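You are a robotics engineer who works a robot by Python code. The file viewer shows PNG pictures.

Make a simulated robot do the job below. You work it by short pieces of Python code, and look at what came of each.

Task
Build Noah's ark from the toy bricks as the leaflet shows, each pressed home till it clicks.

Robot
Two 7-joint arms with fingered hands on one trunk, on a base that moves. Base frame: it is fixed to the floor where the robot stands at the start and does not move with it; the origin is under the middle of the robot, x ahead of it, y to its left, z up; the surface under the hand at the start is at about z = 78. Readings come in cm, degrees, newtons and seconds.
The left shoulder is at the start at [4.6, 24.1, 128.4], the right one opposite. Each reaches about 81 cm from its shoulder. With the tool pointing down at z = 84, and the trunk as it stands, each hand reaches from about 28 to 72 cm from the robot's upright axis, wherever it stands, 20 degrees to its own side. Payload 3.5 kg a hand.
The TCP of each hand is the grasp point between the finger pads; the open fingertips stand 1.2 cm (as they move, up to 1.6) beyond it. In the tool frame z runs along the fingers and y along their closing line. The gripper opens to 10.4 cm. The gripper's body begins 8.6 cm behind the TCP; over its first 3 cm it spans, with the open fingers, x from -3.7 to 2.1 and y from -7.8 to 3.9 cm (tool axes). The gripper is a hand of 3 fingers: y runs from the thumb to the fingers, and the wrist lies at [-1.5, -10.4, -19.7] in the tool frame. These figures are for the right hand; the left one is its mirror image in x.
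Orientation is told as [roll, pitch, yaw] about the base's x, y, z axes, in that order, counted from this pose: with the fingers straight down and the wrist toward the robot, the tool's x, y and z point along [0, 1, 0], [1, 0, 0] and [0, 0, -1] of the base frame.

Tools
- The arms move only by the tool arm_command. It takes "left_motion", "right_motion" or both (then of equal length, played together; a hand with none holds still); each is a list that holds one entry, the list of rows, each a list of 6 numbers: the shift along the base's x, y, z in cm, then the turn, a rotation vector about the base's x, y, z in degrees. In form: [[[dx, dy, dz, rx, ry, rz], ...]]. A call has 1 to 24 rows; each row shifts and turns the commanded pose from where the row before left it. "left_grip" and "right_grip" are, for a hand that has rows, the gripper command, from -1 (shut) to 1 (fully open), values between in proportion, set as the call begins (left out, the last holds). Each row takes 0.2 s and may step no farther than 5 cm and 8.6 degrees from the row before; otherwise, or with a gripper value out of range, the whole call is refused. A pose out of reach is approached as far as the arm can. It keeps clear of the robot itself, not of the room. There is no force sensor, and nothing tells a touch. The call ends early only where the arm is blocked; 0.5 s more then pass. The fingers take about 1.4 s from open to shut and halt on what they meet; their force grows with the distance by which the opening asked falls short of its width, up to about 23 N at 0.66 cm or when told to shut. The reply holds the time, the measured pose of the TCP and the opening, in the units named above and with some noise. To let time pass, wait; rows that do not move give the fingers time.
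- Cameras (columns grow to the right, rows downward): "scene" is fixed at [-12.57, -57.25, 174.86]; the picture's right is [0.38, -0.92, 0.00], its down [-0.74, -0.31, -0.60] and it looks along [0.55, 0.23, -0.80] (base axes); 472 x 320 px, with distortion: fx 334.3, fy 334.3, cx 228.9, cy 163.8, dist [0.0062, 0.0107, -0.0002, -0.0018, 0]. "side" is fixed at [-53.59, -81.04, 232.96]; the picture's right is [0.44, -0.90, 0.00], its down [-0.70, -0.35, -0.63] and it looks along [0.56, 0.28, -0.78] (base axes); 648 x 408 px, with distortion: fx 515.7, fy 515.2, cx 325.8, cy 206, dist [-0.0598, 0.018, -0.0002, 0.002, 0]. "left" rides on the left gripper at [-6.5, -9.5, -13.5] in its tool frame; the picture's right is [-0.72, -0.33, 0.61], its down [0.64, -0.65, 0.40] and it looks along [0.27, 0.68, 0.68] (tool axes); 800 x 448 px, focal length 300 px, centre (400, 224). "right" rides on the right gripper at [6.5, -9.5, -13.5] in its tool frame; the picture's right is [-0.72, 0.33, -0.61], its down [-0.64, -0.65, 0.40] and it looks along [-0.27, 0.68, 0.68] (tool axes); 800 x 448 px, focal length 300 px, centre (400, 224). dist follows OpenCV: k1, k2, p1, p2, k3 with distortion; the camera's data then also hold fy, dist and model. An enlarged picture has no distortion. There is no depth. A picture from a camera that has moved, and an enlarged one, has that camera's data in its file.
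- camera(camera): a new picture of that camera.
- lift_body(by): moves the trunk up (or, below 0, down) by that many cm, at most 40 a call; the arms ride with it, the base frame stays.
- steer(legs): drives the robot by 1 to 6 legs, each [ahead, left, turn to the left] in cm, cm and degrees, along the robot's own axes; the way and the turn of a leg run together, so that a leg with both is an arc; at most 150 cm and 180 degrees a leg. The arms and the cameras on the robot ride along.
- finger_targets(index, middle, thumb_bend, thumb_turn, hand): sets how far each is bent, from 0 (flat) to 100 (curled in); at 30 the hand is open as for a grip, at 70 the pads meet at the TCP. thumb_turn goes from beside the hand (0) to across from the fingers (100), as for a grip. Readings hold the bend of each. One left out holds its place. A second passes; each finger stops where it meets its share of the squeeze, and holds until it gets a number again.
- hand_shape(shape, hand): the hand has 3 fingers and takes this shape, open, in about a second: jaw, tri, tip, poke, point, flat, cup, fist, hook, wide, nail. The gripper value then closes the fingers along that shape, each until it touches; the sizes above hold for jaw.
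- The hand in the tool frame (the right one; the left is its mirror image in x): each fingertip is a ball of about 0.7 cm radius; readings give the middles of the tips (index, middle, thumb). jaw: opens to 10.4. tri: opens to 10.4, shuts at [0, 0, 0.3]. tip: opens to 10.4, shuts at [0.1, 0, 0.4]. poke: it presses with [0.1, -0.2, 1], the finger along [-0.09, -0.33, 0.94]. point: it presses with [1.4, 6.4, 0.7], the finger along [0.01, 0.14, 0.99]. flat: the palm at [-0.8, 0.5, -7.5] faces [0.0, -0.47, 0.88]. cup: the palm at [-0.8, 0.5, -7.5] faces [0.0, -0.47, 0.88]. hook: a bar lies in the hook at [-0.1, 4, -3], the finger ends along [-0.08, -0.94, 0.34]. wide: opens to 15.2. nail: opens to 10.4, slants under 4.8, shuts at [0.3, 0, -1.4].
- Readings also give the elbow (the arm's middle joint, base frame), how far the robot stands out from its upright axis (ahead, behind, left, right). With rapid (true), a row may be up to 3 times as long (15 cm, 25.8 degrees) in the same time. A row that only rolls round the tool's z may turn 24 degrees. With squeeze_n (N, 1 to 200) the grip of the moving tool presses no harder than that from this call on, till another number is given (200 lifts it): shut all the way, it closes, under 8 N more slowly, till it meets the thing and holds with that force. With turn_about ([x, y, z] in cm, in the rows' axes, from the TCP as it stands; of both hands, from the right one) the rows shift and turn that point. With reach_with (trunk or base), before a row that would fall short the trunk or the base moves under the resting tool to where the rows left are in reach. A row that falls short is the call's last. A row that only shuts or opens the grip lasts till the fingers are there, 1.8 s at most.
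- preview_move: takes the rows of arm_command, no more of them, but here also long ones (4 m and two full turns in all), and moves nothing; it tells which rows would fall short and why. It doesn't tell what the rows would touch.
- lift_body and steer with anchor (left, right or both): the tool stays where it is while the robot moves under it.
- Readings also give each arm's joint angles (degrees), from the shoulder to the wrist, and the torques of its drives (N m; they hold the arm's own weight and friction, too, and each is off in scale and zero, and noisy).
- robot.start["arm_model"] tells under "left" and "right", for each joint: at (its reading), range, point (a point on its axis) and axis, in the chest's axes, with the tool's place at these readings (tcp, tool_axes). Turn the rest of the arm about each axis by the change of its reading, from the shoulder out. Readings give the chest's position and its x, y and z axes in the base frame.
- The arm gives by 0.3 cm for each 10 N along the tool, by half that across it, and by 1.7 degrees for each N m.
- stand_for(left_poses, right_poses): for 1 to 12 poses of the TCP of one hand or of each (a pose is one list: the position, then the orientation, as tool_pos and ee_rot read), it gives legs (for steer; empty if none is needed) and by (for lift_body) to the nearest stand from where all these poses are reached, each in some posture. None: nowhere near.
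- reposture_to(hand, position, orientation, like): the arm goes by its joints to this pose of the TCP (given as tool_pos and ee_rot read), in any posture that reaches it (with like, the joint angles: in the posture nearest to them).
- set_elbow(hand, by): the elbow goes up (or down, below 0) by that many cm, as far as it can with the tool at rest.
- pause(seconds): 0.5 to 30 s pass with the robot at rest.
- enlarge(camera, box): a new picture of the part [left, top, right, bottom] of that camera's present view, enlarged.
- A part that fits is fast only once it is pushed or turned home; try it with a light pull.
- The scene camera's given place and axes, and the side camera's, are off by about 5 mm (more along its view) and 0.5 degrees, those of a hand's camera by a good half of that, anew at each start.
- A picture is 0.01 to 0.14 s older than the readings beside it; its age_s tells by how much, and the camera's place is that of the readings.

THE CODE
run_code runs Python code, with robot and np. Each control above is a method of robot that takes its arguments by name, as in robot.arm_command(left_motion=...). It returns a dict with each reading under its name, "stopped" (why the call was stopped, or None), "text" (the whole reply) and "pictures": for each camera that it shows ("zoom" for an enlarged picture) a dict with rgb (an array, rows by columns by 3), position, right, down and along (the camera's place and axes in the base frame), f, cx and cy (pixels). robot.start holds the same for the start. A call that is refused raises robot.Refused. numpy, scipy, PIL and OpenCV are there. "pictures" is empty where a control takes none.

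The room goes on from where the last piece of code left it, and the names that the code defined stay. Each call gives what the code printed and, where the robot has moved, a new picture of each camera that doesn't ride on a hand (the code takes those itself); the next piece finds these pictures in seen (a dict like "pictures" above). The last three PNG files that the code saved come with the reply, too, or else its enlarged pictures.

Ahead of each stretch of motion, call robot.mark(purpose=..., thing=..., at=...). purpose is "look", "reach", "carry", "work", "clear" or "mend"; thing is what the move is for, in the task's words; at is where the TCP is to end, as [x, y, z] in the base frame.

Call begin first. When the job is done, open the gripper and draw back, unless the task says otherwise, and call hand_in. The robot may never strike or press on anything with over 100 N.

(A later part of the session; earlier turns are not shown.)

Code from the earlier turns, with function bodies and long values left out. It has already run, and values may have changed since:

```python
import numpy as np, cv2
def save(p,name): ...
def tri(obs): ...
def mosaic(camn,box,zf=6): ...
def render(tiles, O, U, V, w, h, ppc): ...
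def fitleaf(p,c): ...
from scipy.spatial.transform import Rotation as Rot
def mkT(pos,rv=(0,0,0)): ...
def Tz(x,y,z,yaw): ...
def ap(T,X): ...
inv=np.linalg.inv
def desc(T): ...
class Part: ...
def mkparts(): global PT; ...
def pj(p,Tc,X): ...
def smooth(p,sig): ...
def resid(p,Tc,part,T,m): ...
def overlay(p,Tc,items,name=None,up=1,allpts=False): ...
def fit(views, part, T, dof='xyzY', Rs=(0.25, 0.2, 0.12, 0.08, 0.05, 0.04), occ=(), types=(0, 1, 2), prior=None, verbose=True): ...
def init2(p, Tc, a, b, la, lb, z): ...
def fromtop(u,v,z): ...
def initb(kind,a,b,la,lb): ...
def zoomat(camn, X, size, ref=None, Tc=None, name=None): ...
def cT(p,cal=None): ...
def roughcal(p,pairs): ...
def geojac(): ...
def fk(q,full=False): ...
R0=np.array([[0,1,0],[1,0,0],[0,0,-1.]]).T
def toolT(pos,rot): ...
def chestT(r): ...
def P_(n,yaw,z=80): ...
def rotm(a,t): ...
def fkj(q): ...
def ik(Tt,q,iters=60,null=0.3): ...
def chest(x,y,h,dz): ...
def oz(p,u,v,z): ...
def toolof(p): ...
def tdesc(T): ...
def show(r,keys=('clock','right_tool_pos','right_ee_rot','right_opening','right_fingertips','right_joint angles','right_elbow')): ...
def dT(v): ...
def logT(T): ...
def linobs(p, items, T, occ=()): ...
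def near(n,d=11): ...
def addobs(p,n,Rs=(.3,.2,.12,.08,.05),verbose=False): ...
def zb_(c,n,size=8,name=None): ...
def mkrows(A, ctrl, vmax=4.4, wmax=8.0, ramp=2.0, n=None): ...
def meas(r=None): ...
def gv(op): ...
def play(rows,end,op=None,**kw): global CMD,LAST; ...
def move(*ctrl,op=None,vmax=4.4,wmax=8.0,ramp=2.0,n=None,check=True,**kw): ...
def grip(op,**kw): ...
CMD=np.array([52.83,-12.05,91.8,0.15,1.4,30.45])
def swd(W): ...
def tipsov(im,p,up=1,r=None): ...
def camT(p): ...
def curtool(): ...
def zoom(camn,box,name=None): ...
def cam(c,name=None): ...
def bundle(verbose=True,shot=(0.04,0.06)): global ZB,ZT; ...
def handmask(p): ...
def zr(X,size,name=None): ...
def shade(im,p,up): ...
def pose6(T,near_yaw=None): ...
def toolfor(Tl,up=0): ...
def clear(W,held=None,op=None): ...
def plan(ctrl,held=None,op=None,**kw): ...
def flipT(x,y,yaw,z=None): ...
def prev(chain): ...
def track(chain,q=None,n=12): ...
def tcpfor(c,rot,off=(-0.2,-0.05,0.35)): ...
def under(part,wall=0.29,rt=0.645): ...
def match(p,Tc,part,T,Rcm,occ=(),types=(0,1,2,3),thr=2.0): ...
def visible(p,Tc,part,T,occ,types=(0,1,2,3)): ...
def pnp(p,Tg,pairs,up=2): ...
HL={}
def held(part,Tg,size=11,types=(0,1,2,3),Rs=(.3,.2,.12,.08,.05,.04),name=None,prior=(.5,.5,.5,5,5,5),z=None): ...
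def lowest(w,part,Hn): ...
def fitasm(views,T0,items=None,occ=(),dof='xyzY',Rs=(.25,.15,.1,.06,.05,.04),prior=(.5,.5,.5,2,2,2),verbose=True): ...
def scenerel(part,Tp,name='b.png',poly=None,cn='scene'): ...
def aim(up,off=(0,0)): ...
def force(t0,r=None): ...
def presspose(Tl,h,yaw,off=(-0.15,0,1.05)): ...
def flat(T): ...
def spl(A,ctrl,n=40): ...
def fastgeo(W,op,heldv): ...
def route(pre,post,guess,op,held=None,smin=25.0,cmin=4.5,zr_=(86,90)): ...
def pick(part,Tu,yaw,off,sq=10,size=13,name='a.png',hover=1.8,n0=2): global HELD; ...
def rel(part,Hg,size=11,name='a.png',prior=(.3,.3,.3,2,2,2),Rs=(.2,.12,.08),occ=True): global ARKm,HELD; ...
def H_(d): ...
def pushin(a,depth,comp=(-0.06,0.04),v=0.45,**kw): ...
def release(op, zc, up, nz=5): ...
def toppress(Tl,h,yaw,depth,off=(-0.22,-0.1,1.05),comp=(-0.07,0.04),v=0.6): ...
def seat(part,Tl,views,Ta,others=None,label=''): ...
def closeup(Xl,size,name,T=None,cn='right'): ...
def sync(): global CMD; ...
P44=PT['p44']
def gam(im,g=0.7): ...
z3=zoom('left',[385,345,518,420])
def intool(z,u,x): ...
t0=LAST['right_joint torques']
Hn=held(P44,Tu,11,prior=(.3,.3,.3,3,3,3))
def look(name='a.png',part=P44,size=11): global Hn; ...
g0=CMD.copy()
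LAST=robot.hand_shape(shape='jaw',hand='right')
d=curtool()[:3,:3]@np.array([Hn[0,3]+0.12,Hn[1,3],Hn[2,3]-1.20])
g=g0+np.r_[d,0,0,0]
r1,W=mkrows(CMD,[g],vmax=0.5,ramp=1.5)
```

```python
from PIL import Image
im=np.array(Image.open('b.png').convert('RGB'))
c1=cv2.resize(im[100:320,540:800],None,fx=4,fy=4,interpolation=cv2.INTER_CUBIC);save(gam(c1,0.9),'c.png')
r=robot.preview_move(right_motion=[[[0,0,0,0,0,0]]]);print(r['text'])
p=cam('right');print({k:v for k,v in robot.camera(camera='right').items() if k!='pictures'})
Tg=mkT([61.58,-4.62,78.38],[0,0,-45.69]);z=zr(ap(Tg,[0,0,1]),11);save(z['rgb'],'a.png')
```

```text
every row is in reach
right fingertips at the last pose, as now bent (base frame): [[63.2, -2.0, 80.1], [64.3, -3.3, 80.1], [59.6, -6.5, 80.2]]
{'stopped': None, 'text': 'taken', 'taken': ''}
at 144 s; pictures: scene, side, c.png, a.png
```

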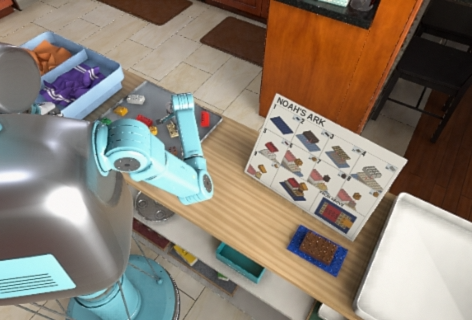

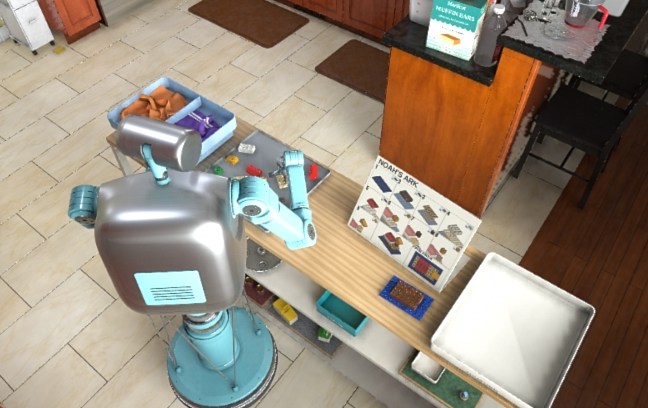

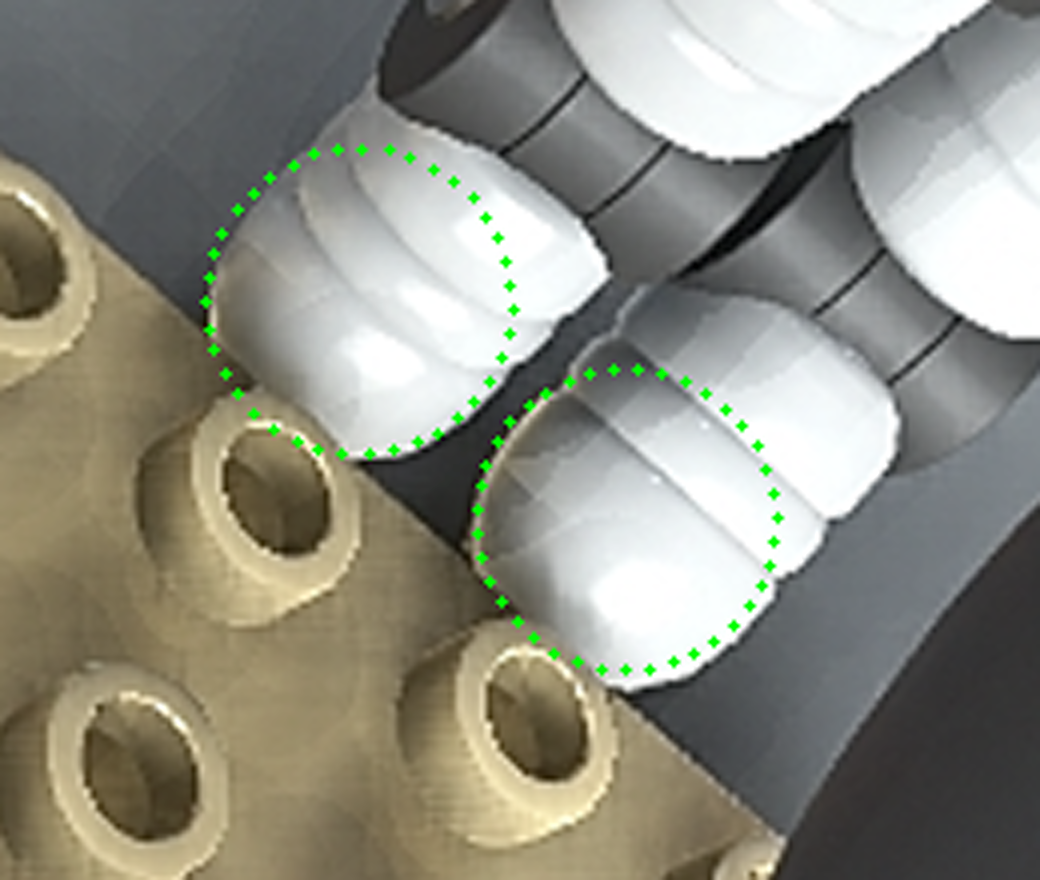

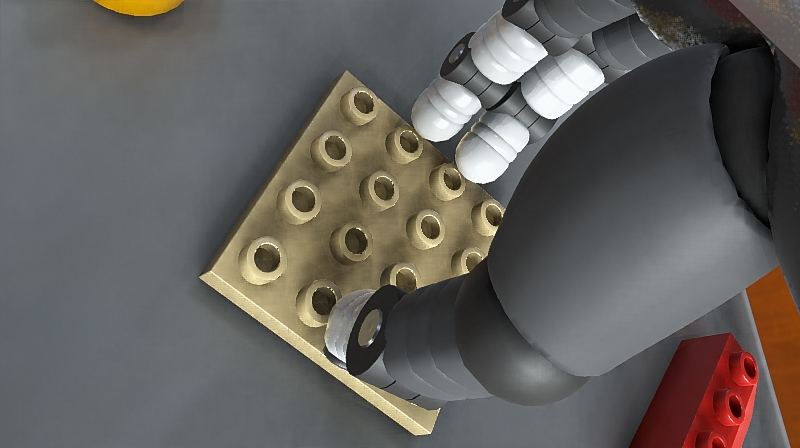

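```python
def fitflat(part,Tg,size=11,name=None):
    cam('right');z=zr(ap(Tg,[0,0,1]),size);HL['z']=z;best=None
    T=fit([(z,cT(z))],part,Tg,dof='xyY',Rs=(.5,.3,.2,.12),types=(0,1),verbose=False)
    T=fit([(z,cT(z))],part,T,dof='xyzY',Rs=(.12,.08,.05),types=(0,1),verbose=False)
    T=fit([(z,cT(z))],part,T,dof='xyzRPY',Rs=(.06,.05,.04),types=(0,1,2,3),prior=(.3,.3,.3,3,3,3))
    Hn=inv(curtool())@T;print('   in tool',desc(Hn))
    if name: save(tipsov(cv2.resize(z['rgb'],None,fx=1.5,fy=1.5,interpolation=cv2.INTER_CUBIC),z,1.5),name)
    return T,Hn
Tu,Hn=fitflat(P44,Tg)
# left thumb's profile
TL=np.eye(4);TL[:3,:3]=Rot.from_euler('xyz',LAST['left_ee_rot'],degrees=True).as_matrix()@R0;TL[:3,3]=LAST['left_tool_pos']
Tc=inv(TL)@camT(z3);print(desc(Tc))
def il(u,x):
    d=Tc[:3,:3]@np.array([(u[0]-z3['cx'])/z3['f'],(u[1]-z3['cy'])/z3['f'],1]);t=(x-Tc[0,3])/d[0];return np.round(Tc[:3,3]+t*d,2)
for x in(-.7,-.85,-1.0):print(x,il((372,120),x))
print('nail',[il((552,385),x) for x in(-.35,-.5)],[il((425,428),x) for x in(.35,.5)])
im=gam(z3['rgb']).copy()
c=np.array([0.03,-5.95,0.2]);d=c-Tc[:3,3];d/=np.linalg.norm(d);a=np.cross(d,[0,0,1]);a/=np.linalg.norm(a);b=np.cross(d,a);k=np.linspace(0,2*np.pi,60)[:,None]
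for u in pj(z3,Tc,c+0.8*(np.cos(k)*a+np.sin(k)*b)): cv2.circle(im,(int(u[0]),int(u[1])),2,(0,255,0),-1)
save(im,'a.png')
```

```text
[ 61.35  -4.83  78.38  -0.03  -0.1  -46.27] n 303 med px 0.35 sd [0.017 0.007 0.024 0.223 0.262 0.105]
   in tool [  -0.08   -0.65    2.2   179.67    0.11 -178.44]
[  -6.27   -9.5   -13.52   30.76  -37.77 -155.61]
-0.7 [-0.7  -5.54 -1.75]
-0.85 [-0.85 -5.64 -2.07]
-1.0 [-1.   -5.75 -2.38]
nail [array([-0.35, -7.08, -0.1 ]), array([-0.5 , -7.14, -0.44])] [array([ 0.35, -7.03, -0.74]), array([ 0.5 , -6.98, -0.45])]
at 144 s; pictures: a.png
```

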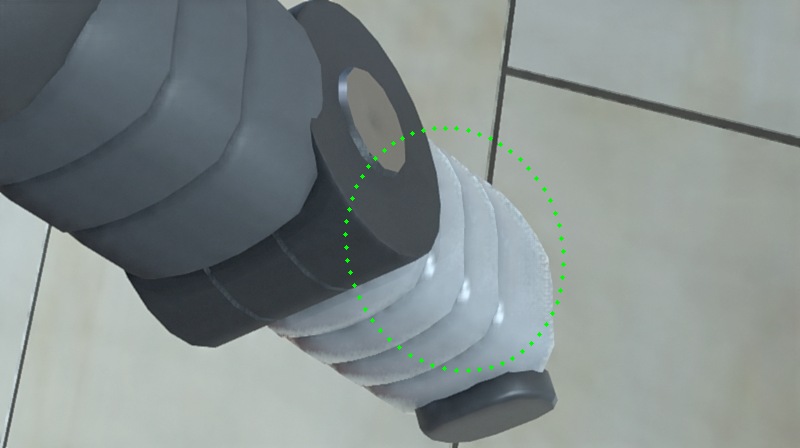

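```python
robot.mark(purpose='mend',thing='first tan plate',at=[61.4,-4.8,79.5])
d=curtool()[:3,:3]@np.array([Hn[0,3]-0.1,Hn[1,3],0]);g=CMD+np.r_[d,0,0,0];g[3:]=[0,0.2,desc(Tu)[5]+90];zc=CMD[2]-(Hn[2,3]-1.13)
move(g+[0,0,0.3,0,0,0],op=8,n=2,ramp=1,squeeze_n=5)
LAST=robot.hand_shape(shape='nail',hand='right')
g[2]=zc-0.03
r1,W=mkrows(CMD,[g],vmax=0.6,ramp=1.2);play([[0.]*6]*2+r1,W[-1],7.6)
print(LAST['right_fingertips'],LAST['right_bend'],force(t0));Tu,Hn=fitflat(P44,Tu,name='a.png')
```

```text
stopped: None | clock=144.7 tool_pos=[61.5, -4.8, 80.8] ee_rot=[0.2, 0.1, 43.9] opening=8.28 fingertips=[[0.63, 4.67, 0.39], [-1.07, 4.71, 0.42], [0.02, -4.72, 0.23]] joint angles=[12.1, 25.1, 4.7, 111.2, 32.5, -78.3, -7.5] elbow=[33.12, -27.53, 91.54]
   cmd [61.5  -4.84 80.81  0.    0.2  43.73] meas-cmd [ 0.    0.04 -0.01  0.2  -0.1   0.17]
stopped: None | clock=147.7 tool_pos=[61.52, -4.83, 79.46] ee_rot=[0.2, 0.0, 43.9] opening=7.63 fingertips=[[-0.03, 4.5, 0.35], [-0.93, -0.44, -4.75], [-0.01, -4.63, 0.31]] joint angles=[11.2, 24.6, 4.3, 109.5, 32.1, -75.8, -8.4] elbow=[32.52, -27.64, 91.06]
   cmd [61.5  -4.84 79.41  0.    0.2  43.73] meas-cmd [ 0.02  0.01  0.05  0.2  -0.2   0.17]
[[-0.03, 4.5, 0.35], [-0.93, -0.44, -4.75], [-0.01, -4.63, 0.31]] [41.0, 93.0, 41.0, 99.0] (array([ 1.5,  1.8, -3.5]), -2.1)
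[ 61.33  -4.87  78.32   0.15  -0.06 -45.71] n 297 med px 0.32 sd [0.024 0.01  0.032 0.282 0.25  0.121]
   in tool [   0.09   -0.16    1.14 -179.85    0.26  179.61]
at 148 s; pictures: scene, side, a.png
```

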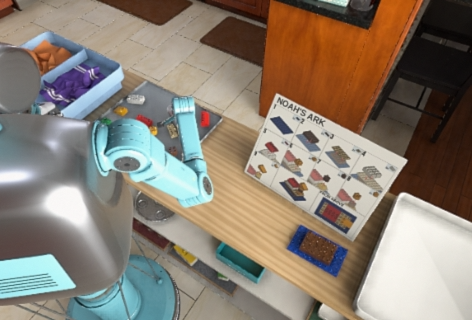

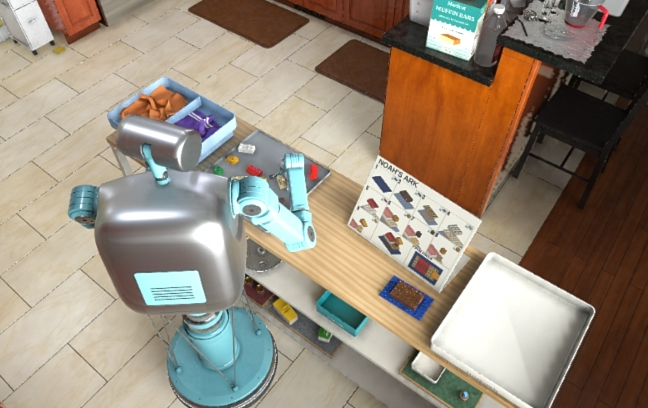

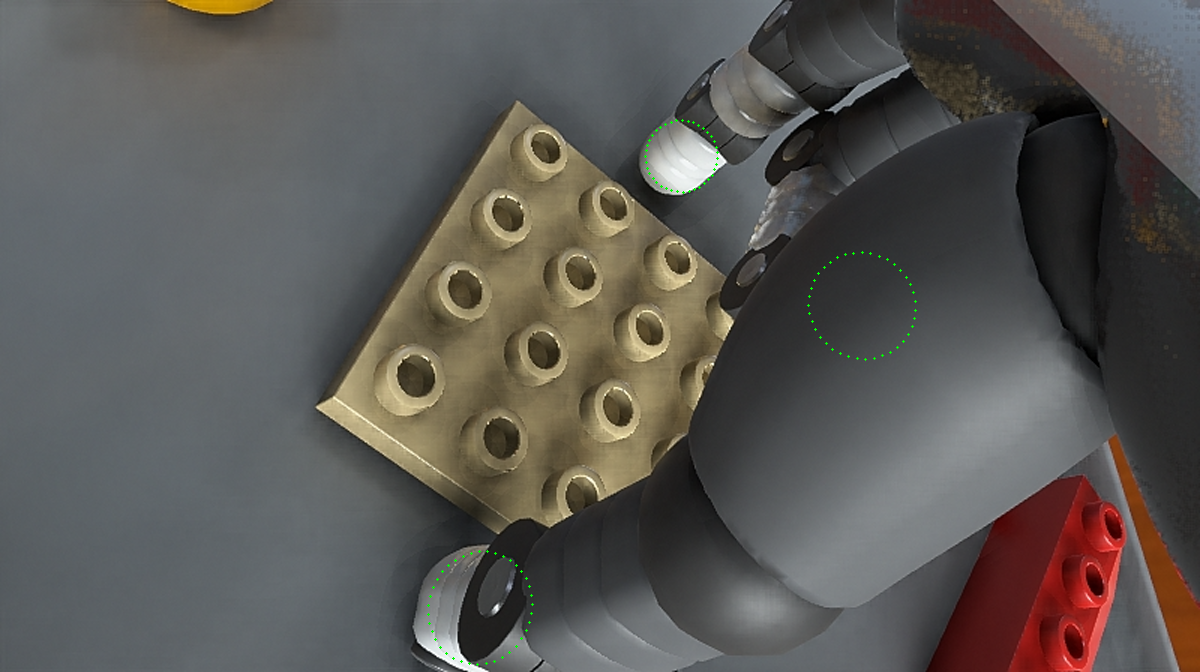

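```python
LAST=robot.finger_targets(index=49,thumb_bend=49,hand='right');print(LAST['clock'],LAST['right_opening'],LAST['right_fingertips'],LAST['right_bend'],force(t0))
Tu,Hn=fitflat(P44,Tu,name='a.png')
```

```text
148.8 6.6 [[0.25, 4.23, 0.59], [-0.93, -0.44, -4.75], [0.04, -3.9, 0.43]] [43.0, 93.0, 43.0, 100.0] (array([-2.1, -0.3, -3. ]), -4.5)
[ 61.39  -4.74  78.48  -0.04   0.02 -45.55] n 287 med px 0.35 sd [0.023 0.01  0.031 0.274 0.259 0.114]
   in tool [  0.14  -0.04   1.19 179.96   0.18 179.45]
at 149 s; pictures: scene, side, a.png
```

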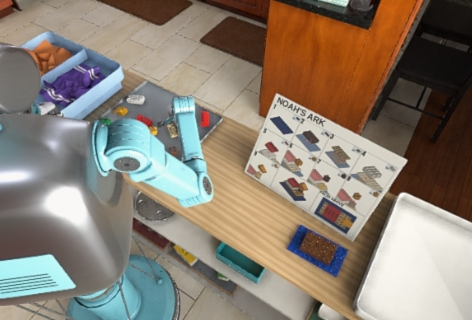

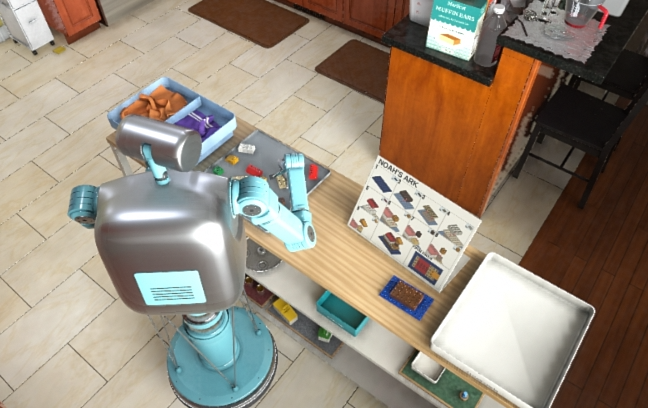

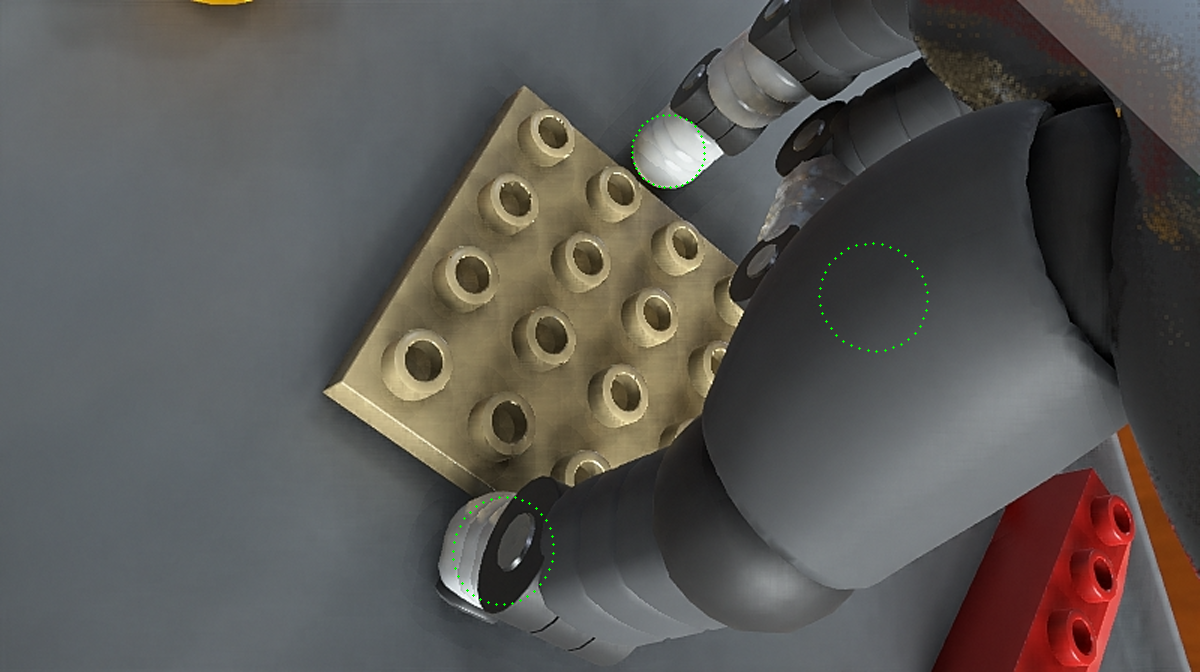

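```python
move(CMD+[0,0,0.1,0,0,0],n=1,ramp=0.5,check=False,squeeze_n=10);print(LAST['right_fingertips'],force(t0))
LAST=robot.finger_targets(index=50,thumb_bend=50,hand='right');print(LAST['clock'],LAST['right_opening'],LAST['right_fingertips'],LAST['right_bend'],force(t0))
Tu,Hn=fitflat(P44,Tu,name='a.png')
```

```text
stopped: None | clock=149.5 tool_pos=[61.5, -4.9, 79.55] ee_rot=[0.2, 0.1, 43.9] opening=6.55 fingertips=[[0.25, 4.23, 0.59], [-0.93, -0.44, -4.75], [0.1, -3.82, 0.42]] joint angles=[11.1, 24.6, 4.4, 109.7, 32.1, -75.9, -8.3] elbow=[32.52, -27.64, 91.06]
   cmd [61.5  -4.84 79.51  0.    0.2  43.73] meas-cmd [ 0.   -0.06  0.04  0.2  -0.1   0.17]
[[0.25, 4.23, 0.59], [-0.93, -0.44, -4.75], [0.1, -3.82, 0.42]] (array([-1.5, -0.5, -2.3]), -3.4)
150.9 5.74 [[0.83, 3.74, 0.53], [-0.93, -0.44, -4.75], [-0.31, -3.42, 0.33]] [46.0, 93.0, 46.0, 100.0] (array([ 1. ,  0.7, -4.2]), -3.4)
[ 61.46  -4.75  78.43  -0.17  -0.04 -39.85] n 285 med px 0.3 sd [0.022 0.01  0.029 0.268 0.241 0.11 ]
   in tool [   0.14    0.11    1.29 -179.9     0.37  173.65]
at 151 s; pictures: scene, side, a.png
```

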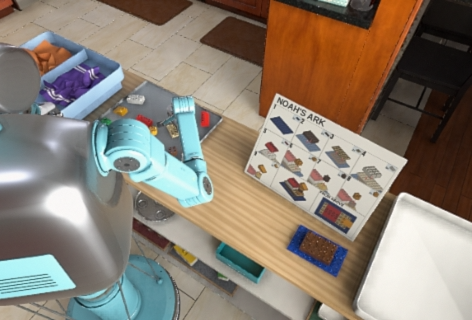

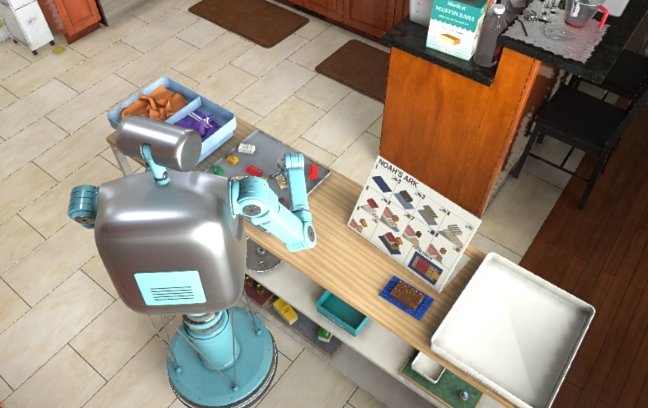

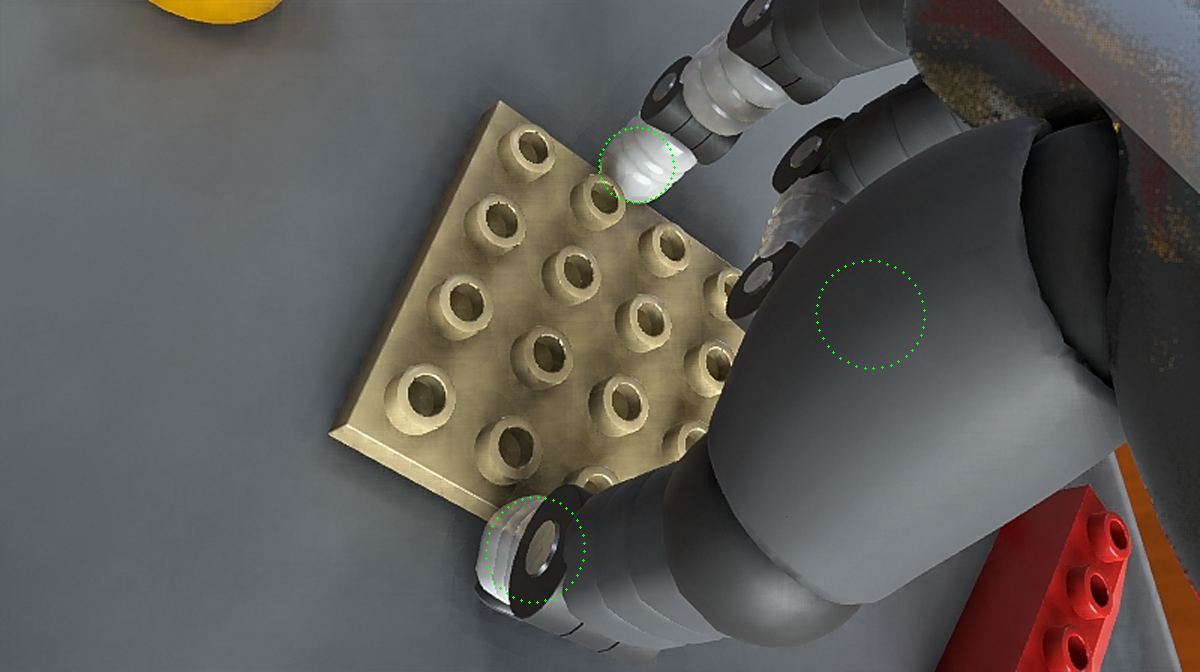

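```python
LAST=robot.finger_targets(index=43,thumb_bend=43,hand='right');print(LAST['right_opening'],LAST['right_fingertips'],LAST['right_bend'],force(t0))
g=CMD.copy();g[2]=79.33;g[4]=-0.3
move(g,n=1,ramp=0.5,check=False,squeeze_n=20);print(LAST['right_fingertips'],force(t0))
Tu,Hn=fitflat(P44,Tu,name='a.png')
```

```text
7.17 [[0.67, 4.28, 0.4], [-0.93, -0.44, -4.75], [-0.46, -4.45, 0.22]] [43.0, 93.0, 43.0, 100.0] (array([-1. ,  0. ,  0.9]), 0.3)
stopped: None | clock=152.7 tool_pos=[61.56, -4.79, 79.58] ee_rot=[0.1, -0.2, 43.8] opening=7.07 fingertips=[[0.67, 4.28, 0.4], [-0.93, -0.44, -4.75], [-0.57, -4.28, 0.33]] joint angles=[11.0, 24.6, 4.3, 109.6, 31.9, -75.4, -8.5] elbow=[32.6, -27.33, 91.01]
   cmd [61.5  -4.84 79.33  0.   -0.3  43.73] meas-cmd [0.06 0.05 0.25 0.1  0.1  0.07]
[[0.67, 4.28, 0.4], [-0.93, -0.44, -4.75], [-0.57, -4.28, 0.33]] (array([ 0.6,  0.2, -3.8]), -3.3)
[ 61.46  -4.67  78.45  -0.09   0.01 -39.57] n 301 med px 0.27 sd [0.021 0.009 0.027 0.251 0.218 0.108]
   in tool [  0.15   0.01   1.13 179.7    0.07 173.37]
at 153 s; pictures: scene, side, a.png
```

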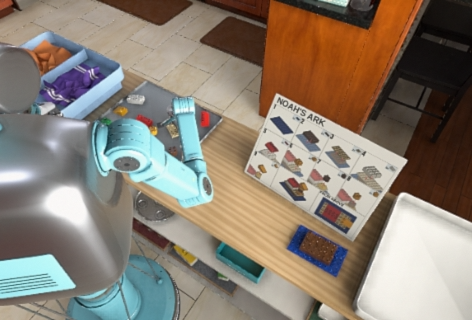

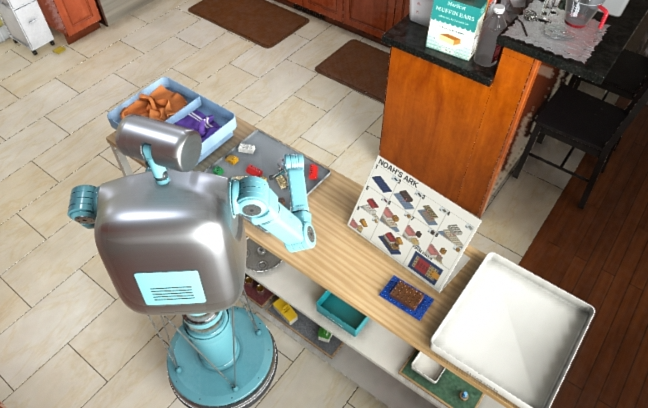

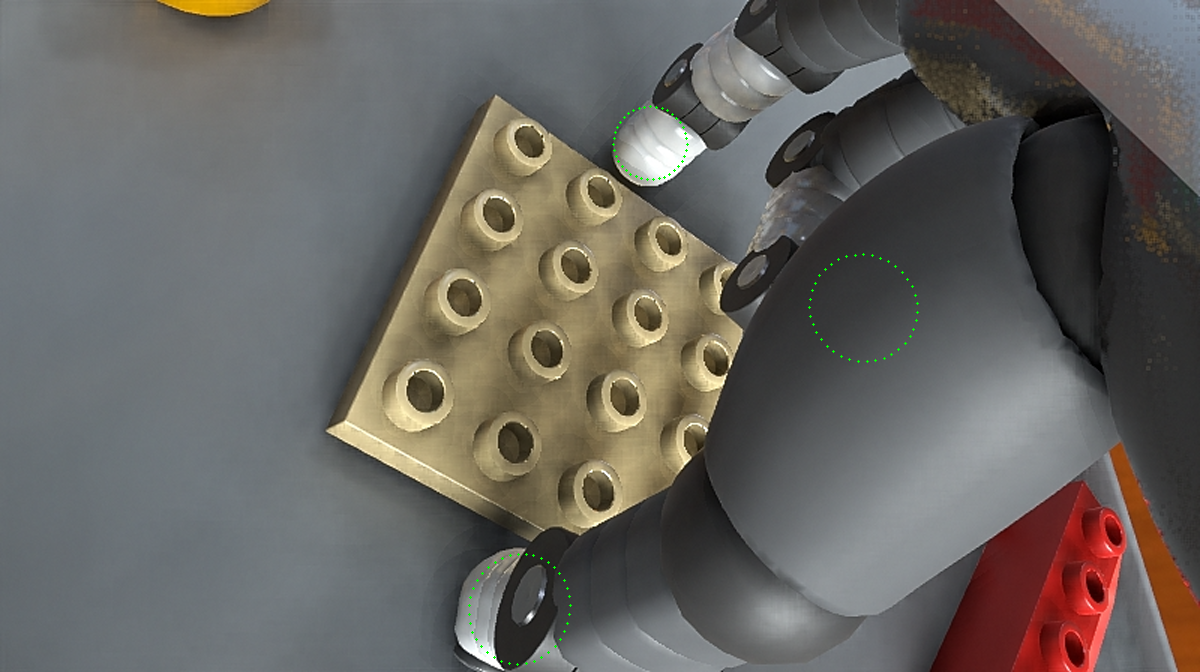

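```python
LAST=robot.finger_targets(index=46.6,thumb_bend=46.6,hand='right');print(LAST['right_opening'],LAST['right_fingertips'],LAST['right_bend'],force(t0))
Tu,Hn=fitflat(P44,Tu,name='a.png')
def contacts(Hn,idx=(0,1,2)):
    P=ap(inv(Hn),np.array(LAST['right_fingertips']))
    for k in idx:
        m=np.abs(P[k,:2]).max()-3.173;print('   tip',k,'out',round(m,2),'over edge',round(P[k,2]-.61,2),'angle',round(np.degrees(np.arctan2(P[k,2]-.61,m)),0))
contacts(Hn,(0,2))
```

```text
6.14 [[0.51, 3.96, 0.42], [-0.93, -0.44, -4.75], [-0.5, -3.75, 0.2]] [45.0, 93.0, 45.0, 100.0] (array([-1.5, -0.5, -2.7]), -3.8)
[ 61.47  -4.69  78.44  -0.13  -0.06 -39.67] n 287 med px 0.3 sd [0.021 0.01  0.028 0.262 0.23  0.114]
   in tool [  0.13   0.03   1.19 179.77   0.05 173.67]
   tip 0 out 0.77 over edge 0.18 angle 13.0
   tip 2 out 0.66 over edge 0.36 angle 29.0
at 154 s; pictures: scene, side, a.png
```

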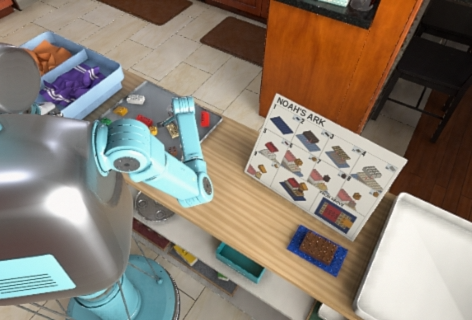

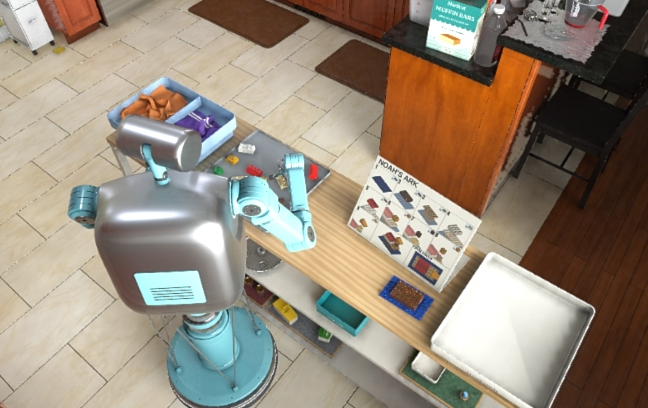

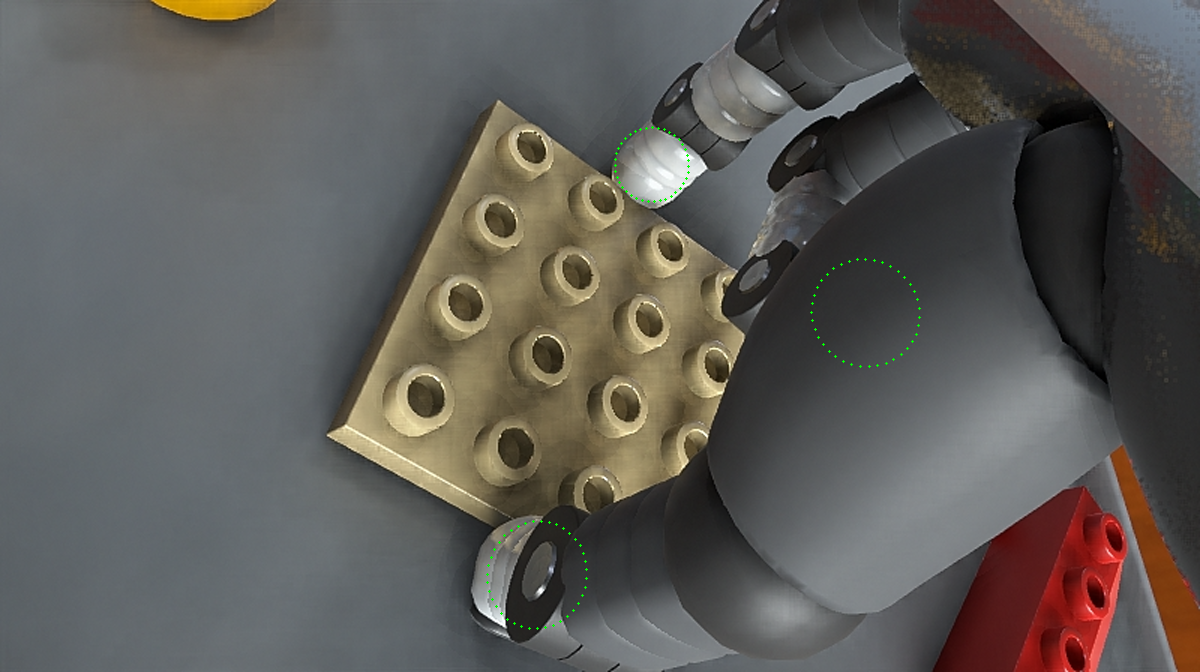

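```python
grip(0,squeeze_n=3);print(LAST['right_bend'],force(t0))
cam('right');z=zr(ap(Tu,[0,0,1]),11);save(tipsov(cv2.resize(z['rgb'],None,fx=1.5,fy=1.5,interpolation=cv2.INTER_CUBIC),z,1.5),'a.png')
Hn2=held(P44,Tu,11,z=z,Rs=(.5,.3,.2,.12,.08,.05,.04))
```

```text
stopped: None | clock=154.8 tool_pos=[61.66, -4.78, 79.53] ee_rot=[0.0, -0.1, 44.0] opening=7.11 fingertips=[[0.02, 3.84, 0.41], [-0.95, -0.3, -5.02], [-0.01, -3.85, 0.25]] joint angles=[11.0, 24.7, 4.3, 109.6, 31.9, -75.5, -8.5] elbow=[32.62, -27.26, 91.26]
   cmd [61.5  -4.84 79.33  0.   -0.3  43.73] meas-cmd [0.16 0.06 0.2  0.   0.2  0.27]
[46.0, 96.0, 45.0, 100.0] (array([-3.3, -0.5, -1.4]), -3.7)
[ 61.5   -4.73  78.39  -0.24   0.09 -43.01] n 285 med px 0.31 sd [0.023 0.01  0.031 0.272 0.251 0.12 ]
   in tool [  0.15  -0.08   1.14 179.66  -0.09 177.01]
at 155 s; pictures: scene, side, a.png
```

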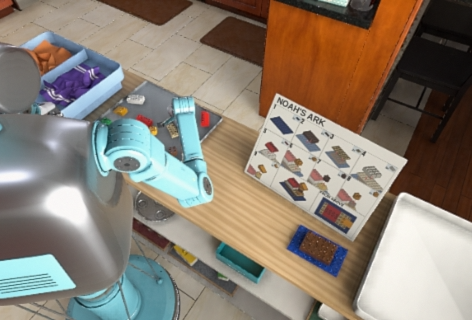

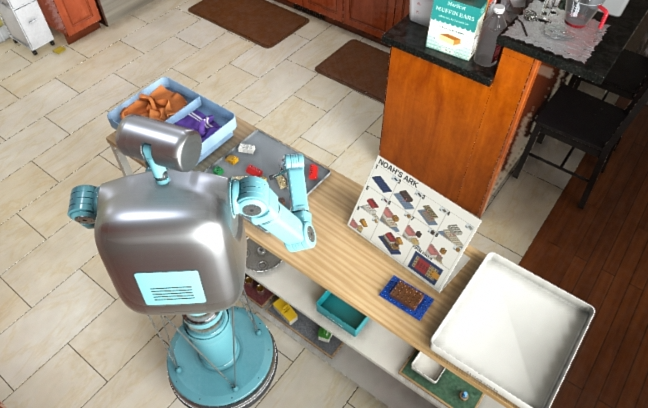

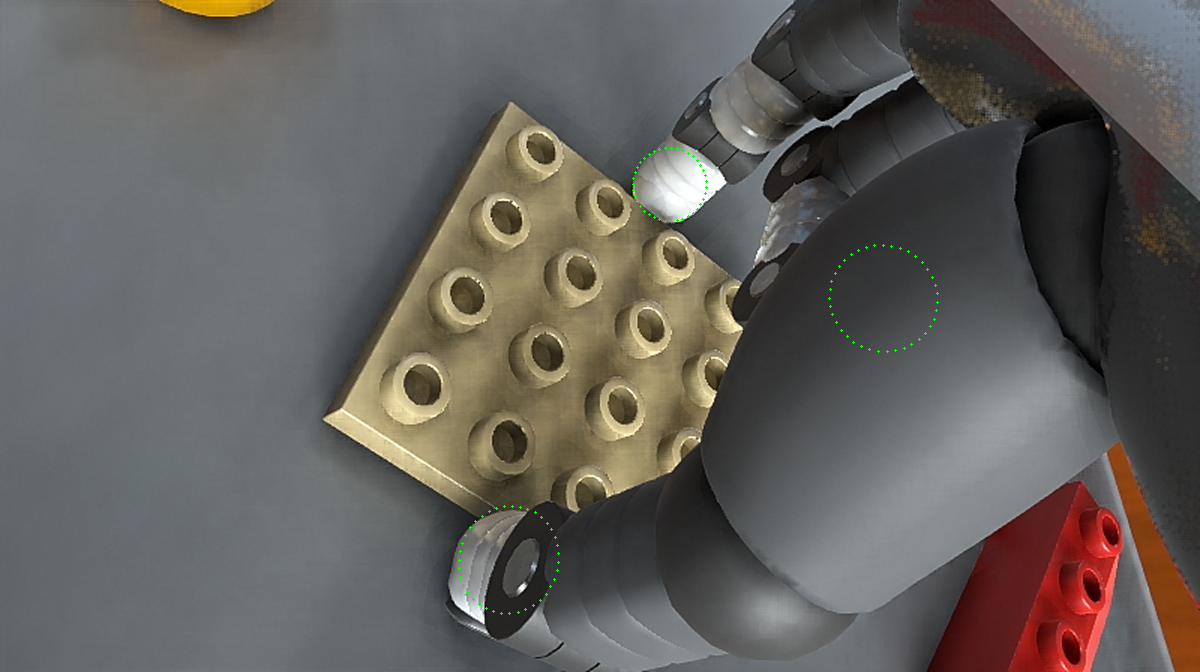

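```python
def lk(name='a.png'):
    global Hn
    cam('right');Tg=curtool()@Hn;z=zr(ap(Tg,[0,0,1]),11);save(tipsov(cv2.resize(z['rgb'],None,fx=1.5,fy=1.5,interpolation=cv2.INTER_CUBIC),z,1.5),name);HL['z']=z
    best=None
    for T0 in (Tg,Tu):
        T=fit([(z,cT(z))],P44,T0,dof='xyzY',Rs=(.3,.2,.12),types=(0,1),verbose=False)
        T=fit([(z,cT(z))],P44,T,dof='xyzRPY',Rs=(.1,.06,.05,.04),types=(0,1,2,3),prior=(.3,.3,.3,3,3,3),verbose=False)
        m=match(z,cT(z),P44,T,.04,(),(0,1,2,3));sc=(np.abs(resid(z,cT(z),P44,T,m))<1).sum()
        if best is None or sc>best[0]: best=(sc,T)
    Hn=inv(curtool())@best[1];print('   n',best[0],'world',desc(best[1]),'in tool',desc(Hn));return best[1]
Hn=Hn2
move(CMD+[0,0,0.24,0,0,0],n=4,ramp=0.5,check=False);print(LAST['right_bend'],force(t0));lk();contacts(Hn,(0,2))
```

```text
stopped: None | clock=155.8 tool_pos=[61.42, -4.72, 79.5] ee_rot=[0.0, -0.1, 44.0] opening=7.11 fingertips=[[0.02, 3.84, 0.41], [-1.01, -0.32, -5.34], [-0.01, -3.84, 0.37]] joint angles=[11.0, 24.6, 4.2, 109.8, 31.8, -75.6, -8.3] elbow=[32.04, -27.48, 90.83]
   cmd [61.5  -4.84 79.57  0.   -0.3  43.73] meas-cmd [-0.08  0.12 -0.07  0.    0.2   0.27]
[46.0, 97.0, 45.0, 100.0] (array([-1.4,  0. , -0.4]), -1.3)
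   n 263 world [ 61.23  -4.68  78.35  -0.18  -0.09 -44.17] in tool [  0.16  -0.11   1.15 179.72   0.08 178.17]
   tip 0 out 0.77 over edge 0.15 angle 11.0
   tip 2 out 0.57 over edge 0.15 angle 15.0
at 156 s; pictures: scene, side, a.png
```

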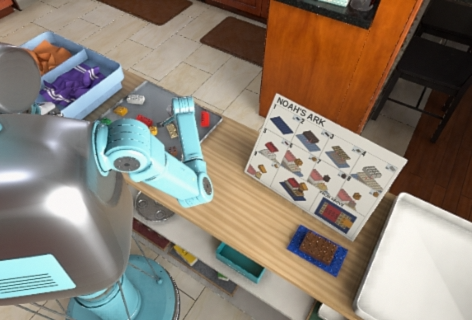

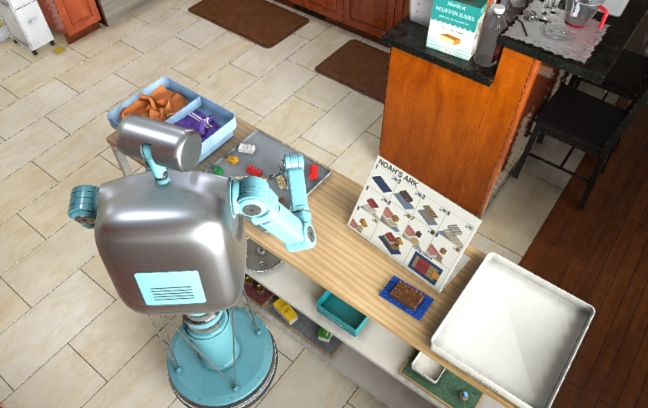

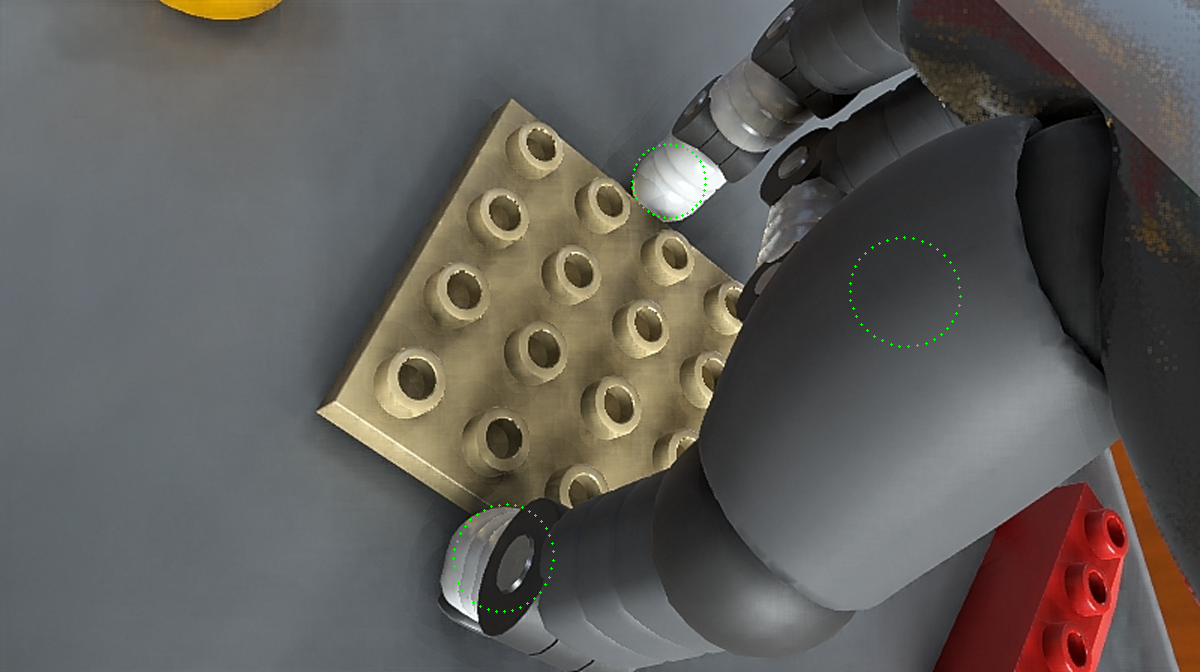

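```python
move(CMD+[0,0,0.4,0,0,0],n=4,ramp=0.5,check=False);print(LAST['right_bend'],force(t0));lk();contacts(Hn,(0,2))
```

```text
stopped: None | clock=157.1 tool_pos=[61.48, -4.81, 80.02] ee_rot=[0.0, -0.3, 43.9] opening=4.93 fingertips=[[0.14, 3.18, -1.3], [-0.87, -0.35, -4.7], [0.07, -3.29, -1.29]] joint angles=[11.2, 24.8, 4.4, 110.3, 32.1, -76.1, -8.1] elbow=[32.43, -27.34, 90.95]
   cmd [61.5  -4.84 79.97  0.   -0.3  43.73] meas-cmd [-0.02  0.03  0.05  0.    0.    0.17]
[60.0, 93.0, 38.0, 100.0] (array([-0.9, -0.2, -0.2]), -0.9)
   n 301 world [ 61.23  -4.67  78.44   0.02   0.   -44.34] in tool [  0.28  -0.09   1.58 179.72  -0.01 178.24]
   tip 0 out 0.08 over edge 2.29 angle 88.0
   tip 2 out 0.04 over edge 2.25 angle 89.0
at 157 s; pictures: scene, side, a.png
```

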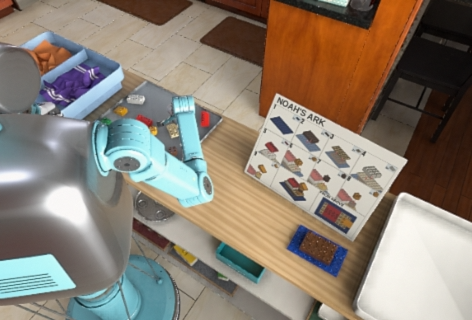

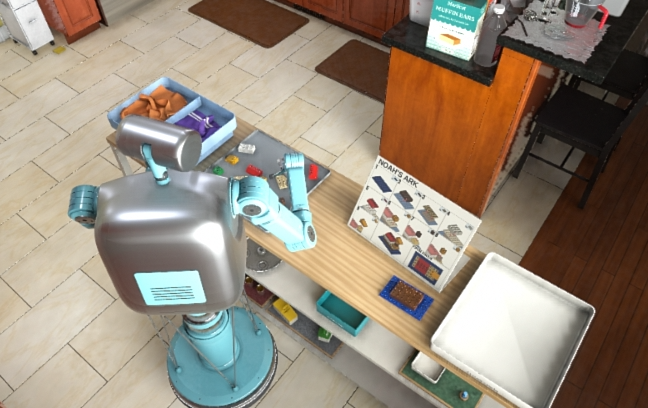

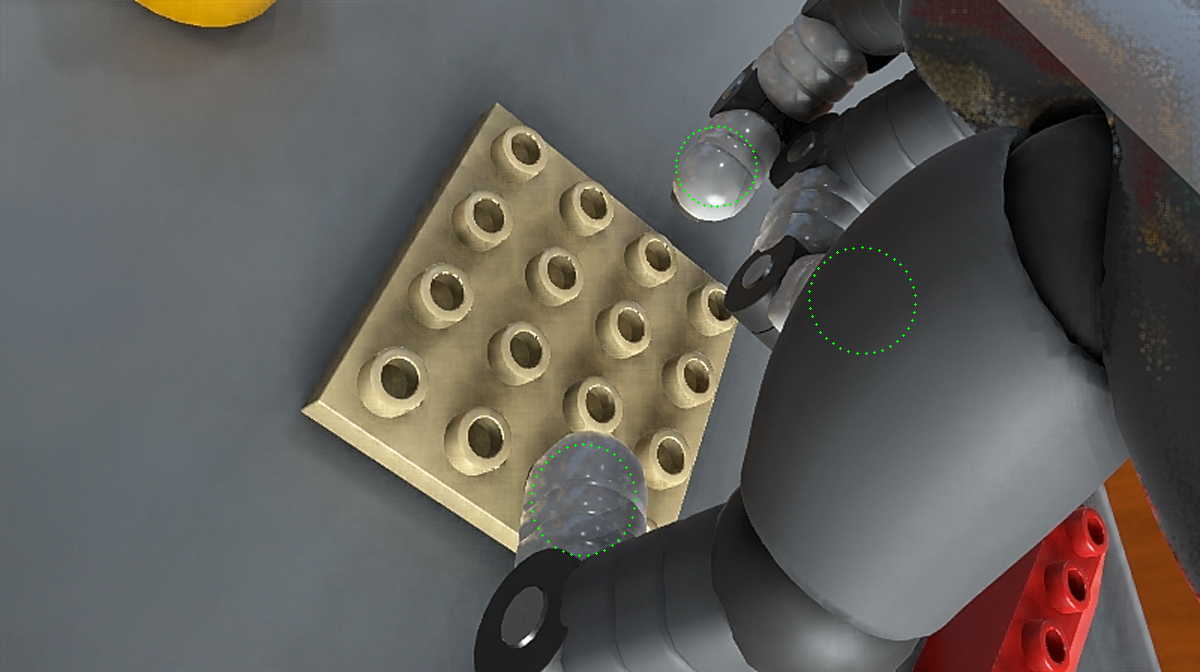

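```python
Tu=curtool()@Hn
d=curtool()[:3,:3]@np.array([Hn[0,3]+0.12,Hn[1,3],0]);g=CMD+np.r_[d,0,0,0];g[3:]=[0,-0.3,desc(Tu)[5]+90-0.15]
move(g+[0,0,0.8,0,0,0],op=8,n=2,ramp=1,squeeze_n=200)
LAST=robot.hand_shape(shape='jaw',hand='right')
g[2]=79.36
r1,W=mkrows(CMD,[g],vmax=0.6,ramp=1.2);play([[0.]*6]*2+r1,W[-1],7.1)
print(LAST['right_bend'],force(t0));Tu,Hn=fitflat(P44,Tu,name='a.png');contacts(Hn)
```

```text
stopped: None | clock=159.7 tool_pos=[61.18, -4.63, 80.72] ee_rot=[0.0, -0.3, 45.6] opening=6.78 fingertips=[[0.06, 4.38, 0.35], [-0.87, -0.35, -4.7], [0.0, -4.26, 0.13]] joint angles=[11.4, 25.5, 4.3, 111.6, 33.6, -77.5, -8.7] elbow=[32.94, -28.01, 91.21]
   cmd [61.15 -4.62 80.77  0.   -0.3  45.51] meas-cmd [ 0.03 -0.01 -0.05  0.    0.    0.09]
stopped: None | clock=163.4 tool_pos=[61.19, -4.6, 79.48] ee_rot=[-0.1, -0.3, 45.6] opening=6.97 fingertips=[[0.65, 3.93, 0.38], [-1.08, 4.23, 0.42], [0.0, -4.15, 0.3]] joint angles=[10.7, 25.1, 4.0, 109.9, 33.2, -75.3, -9.6] elbow=[32.25, -27.73, 91.05]
   cmd [61.15 -4.62 79.36  0.   -0.3  45.51] meas-cmd [ 0.04  0.02  0.12 -0.1   0.    0.09]
[44.0, 43.0, 43.0, 99.0] (array([-0.3,  0.3, -3.3]), -3.4)
[ 61.28  -4.65  78.33  -0.14  -0.02 -44.47] n 265 med px 0.36 sd [0.028 0.013 0.036 0.319 0.302 0.134]
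   in tool [  -0.1     0.02    1.15  179.56   -0.08 -179.93]
   tip 0 out 0.73 over edge 0.19 angle 14.0
   tip 1 out 1.03 over edge 0.15 angle 8.0
   tip 2 out 1.0 over edge 0.21 angle 12.0
at 163 s; pictures: scene, side, a.png
```

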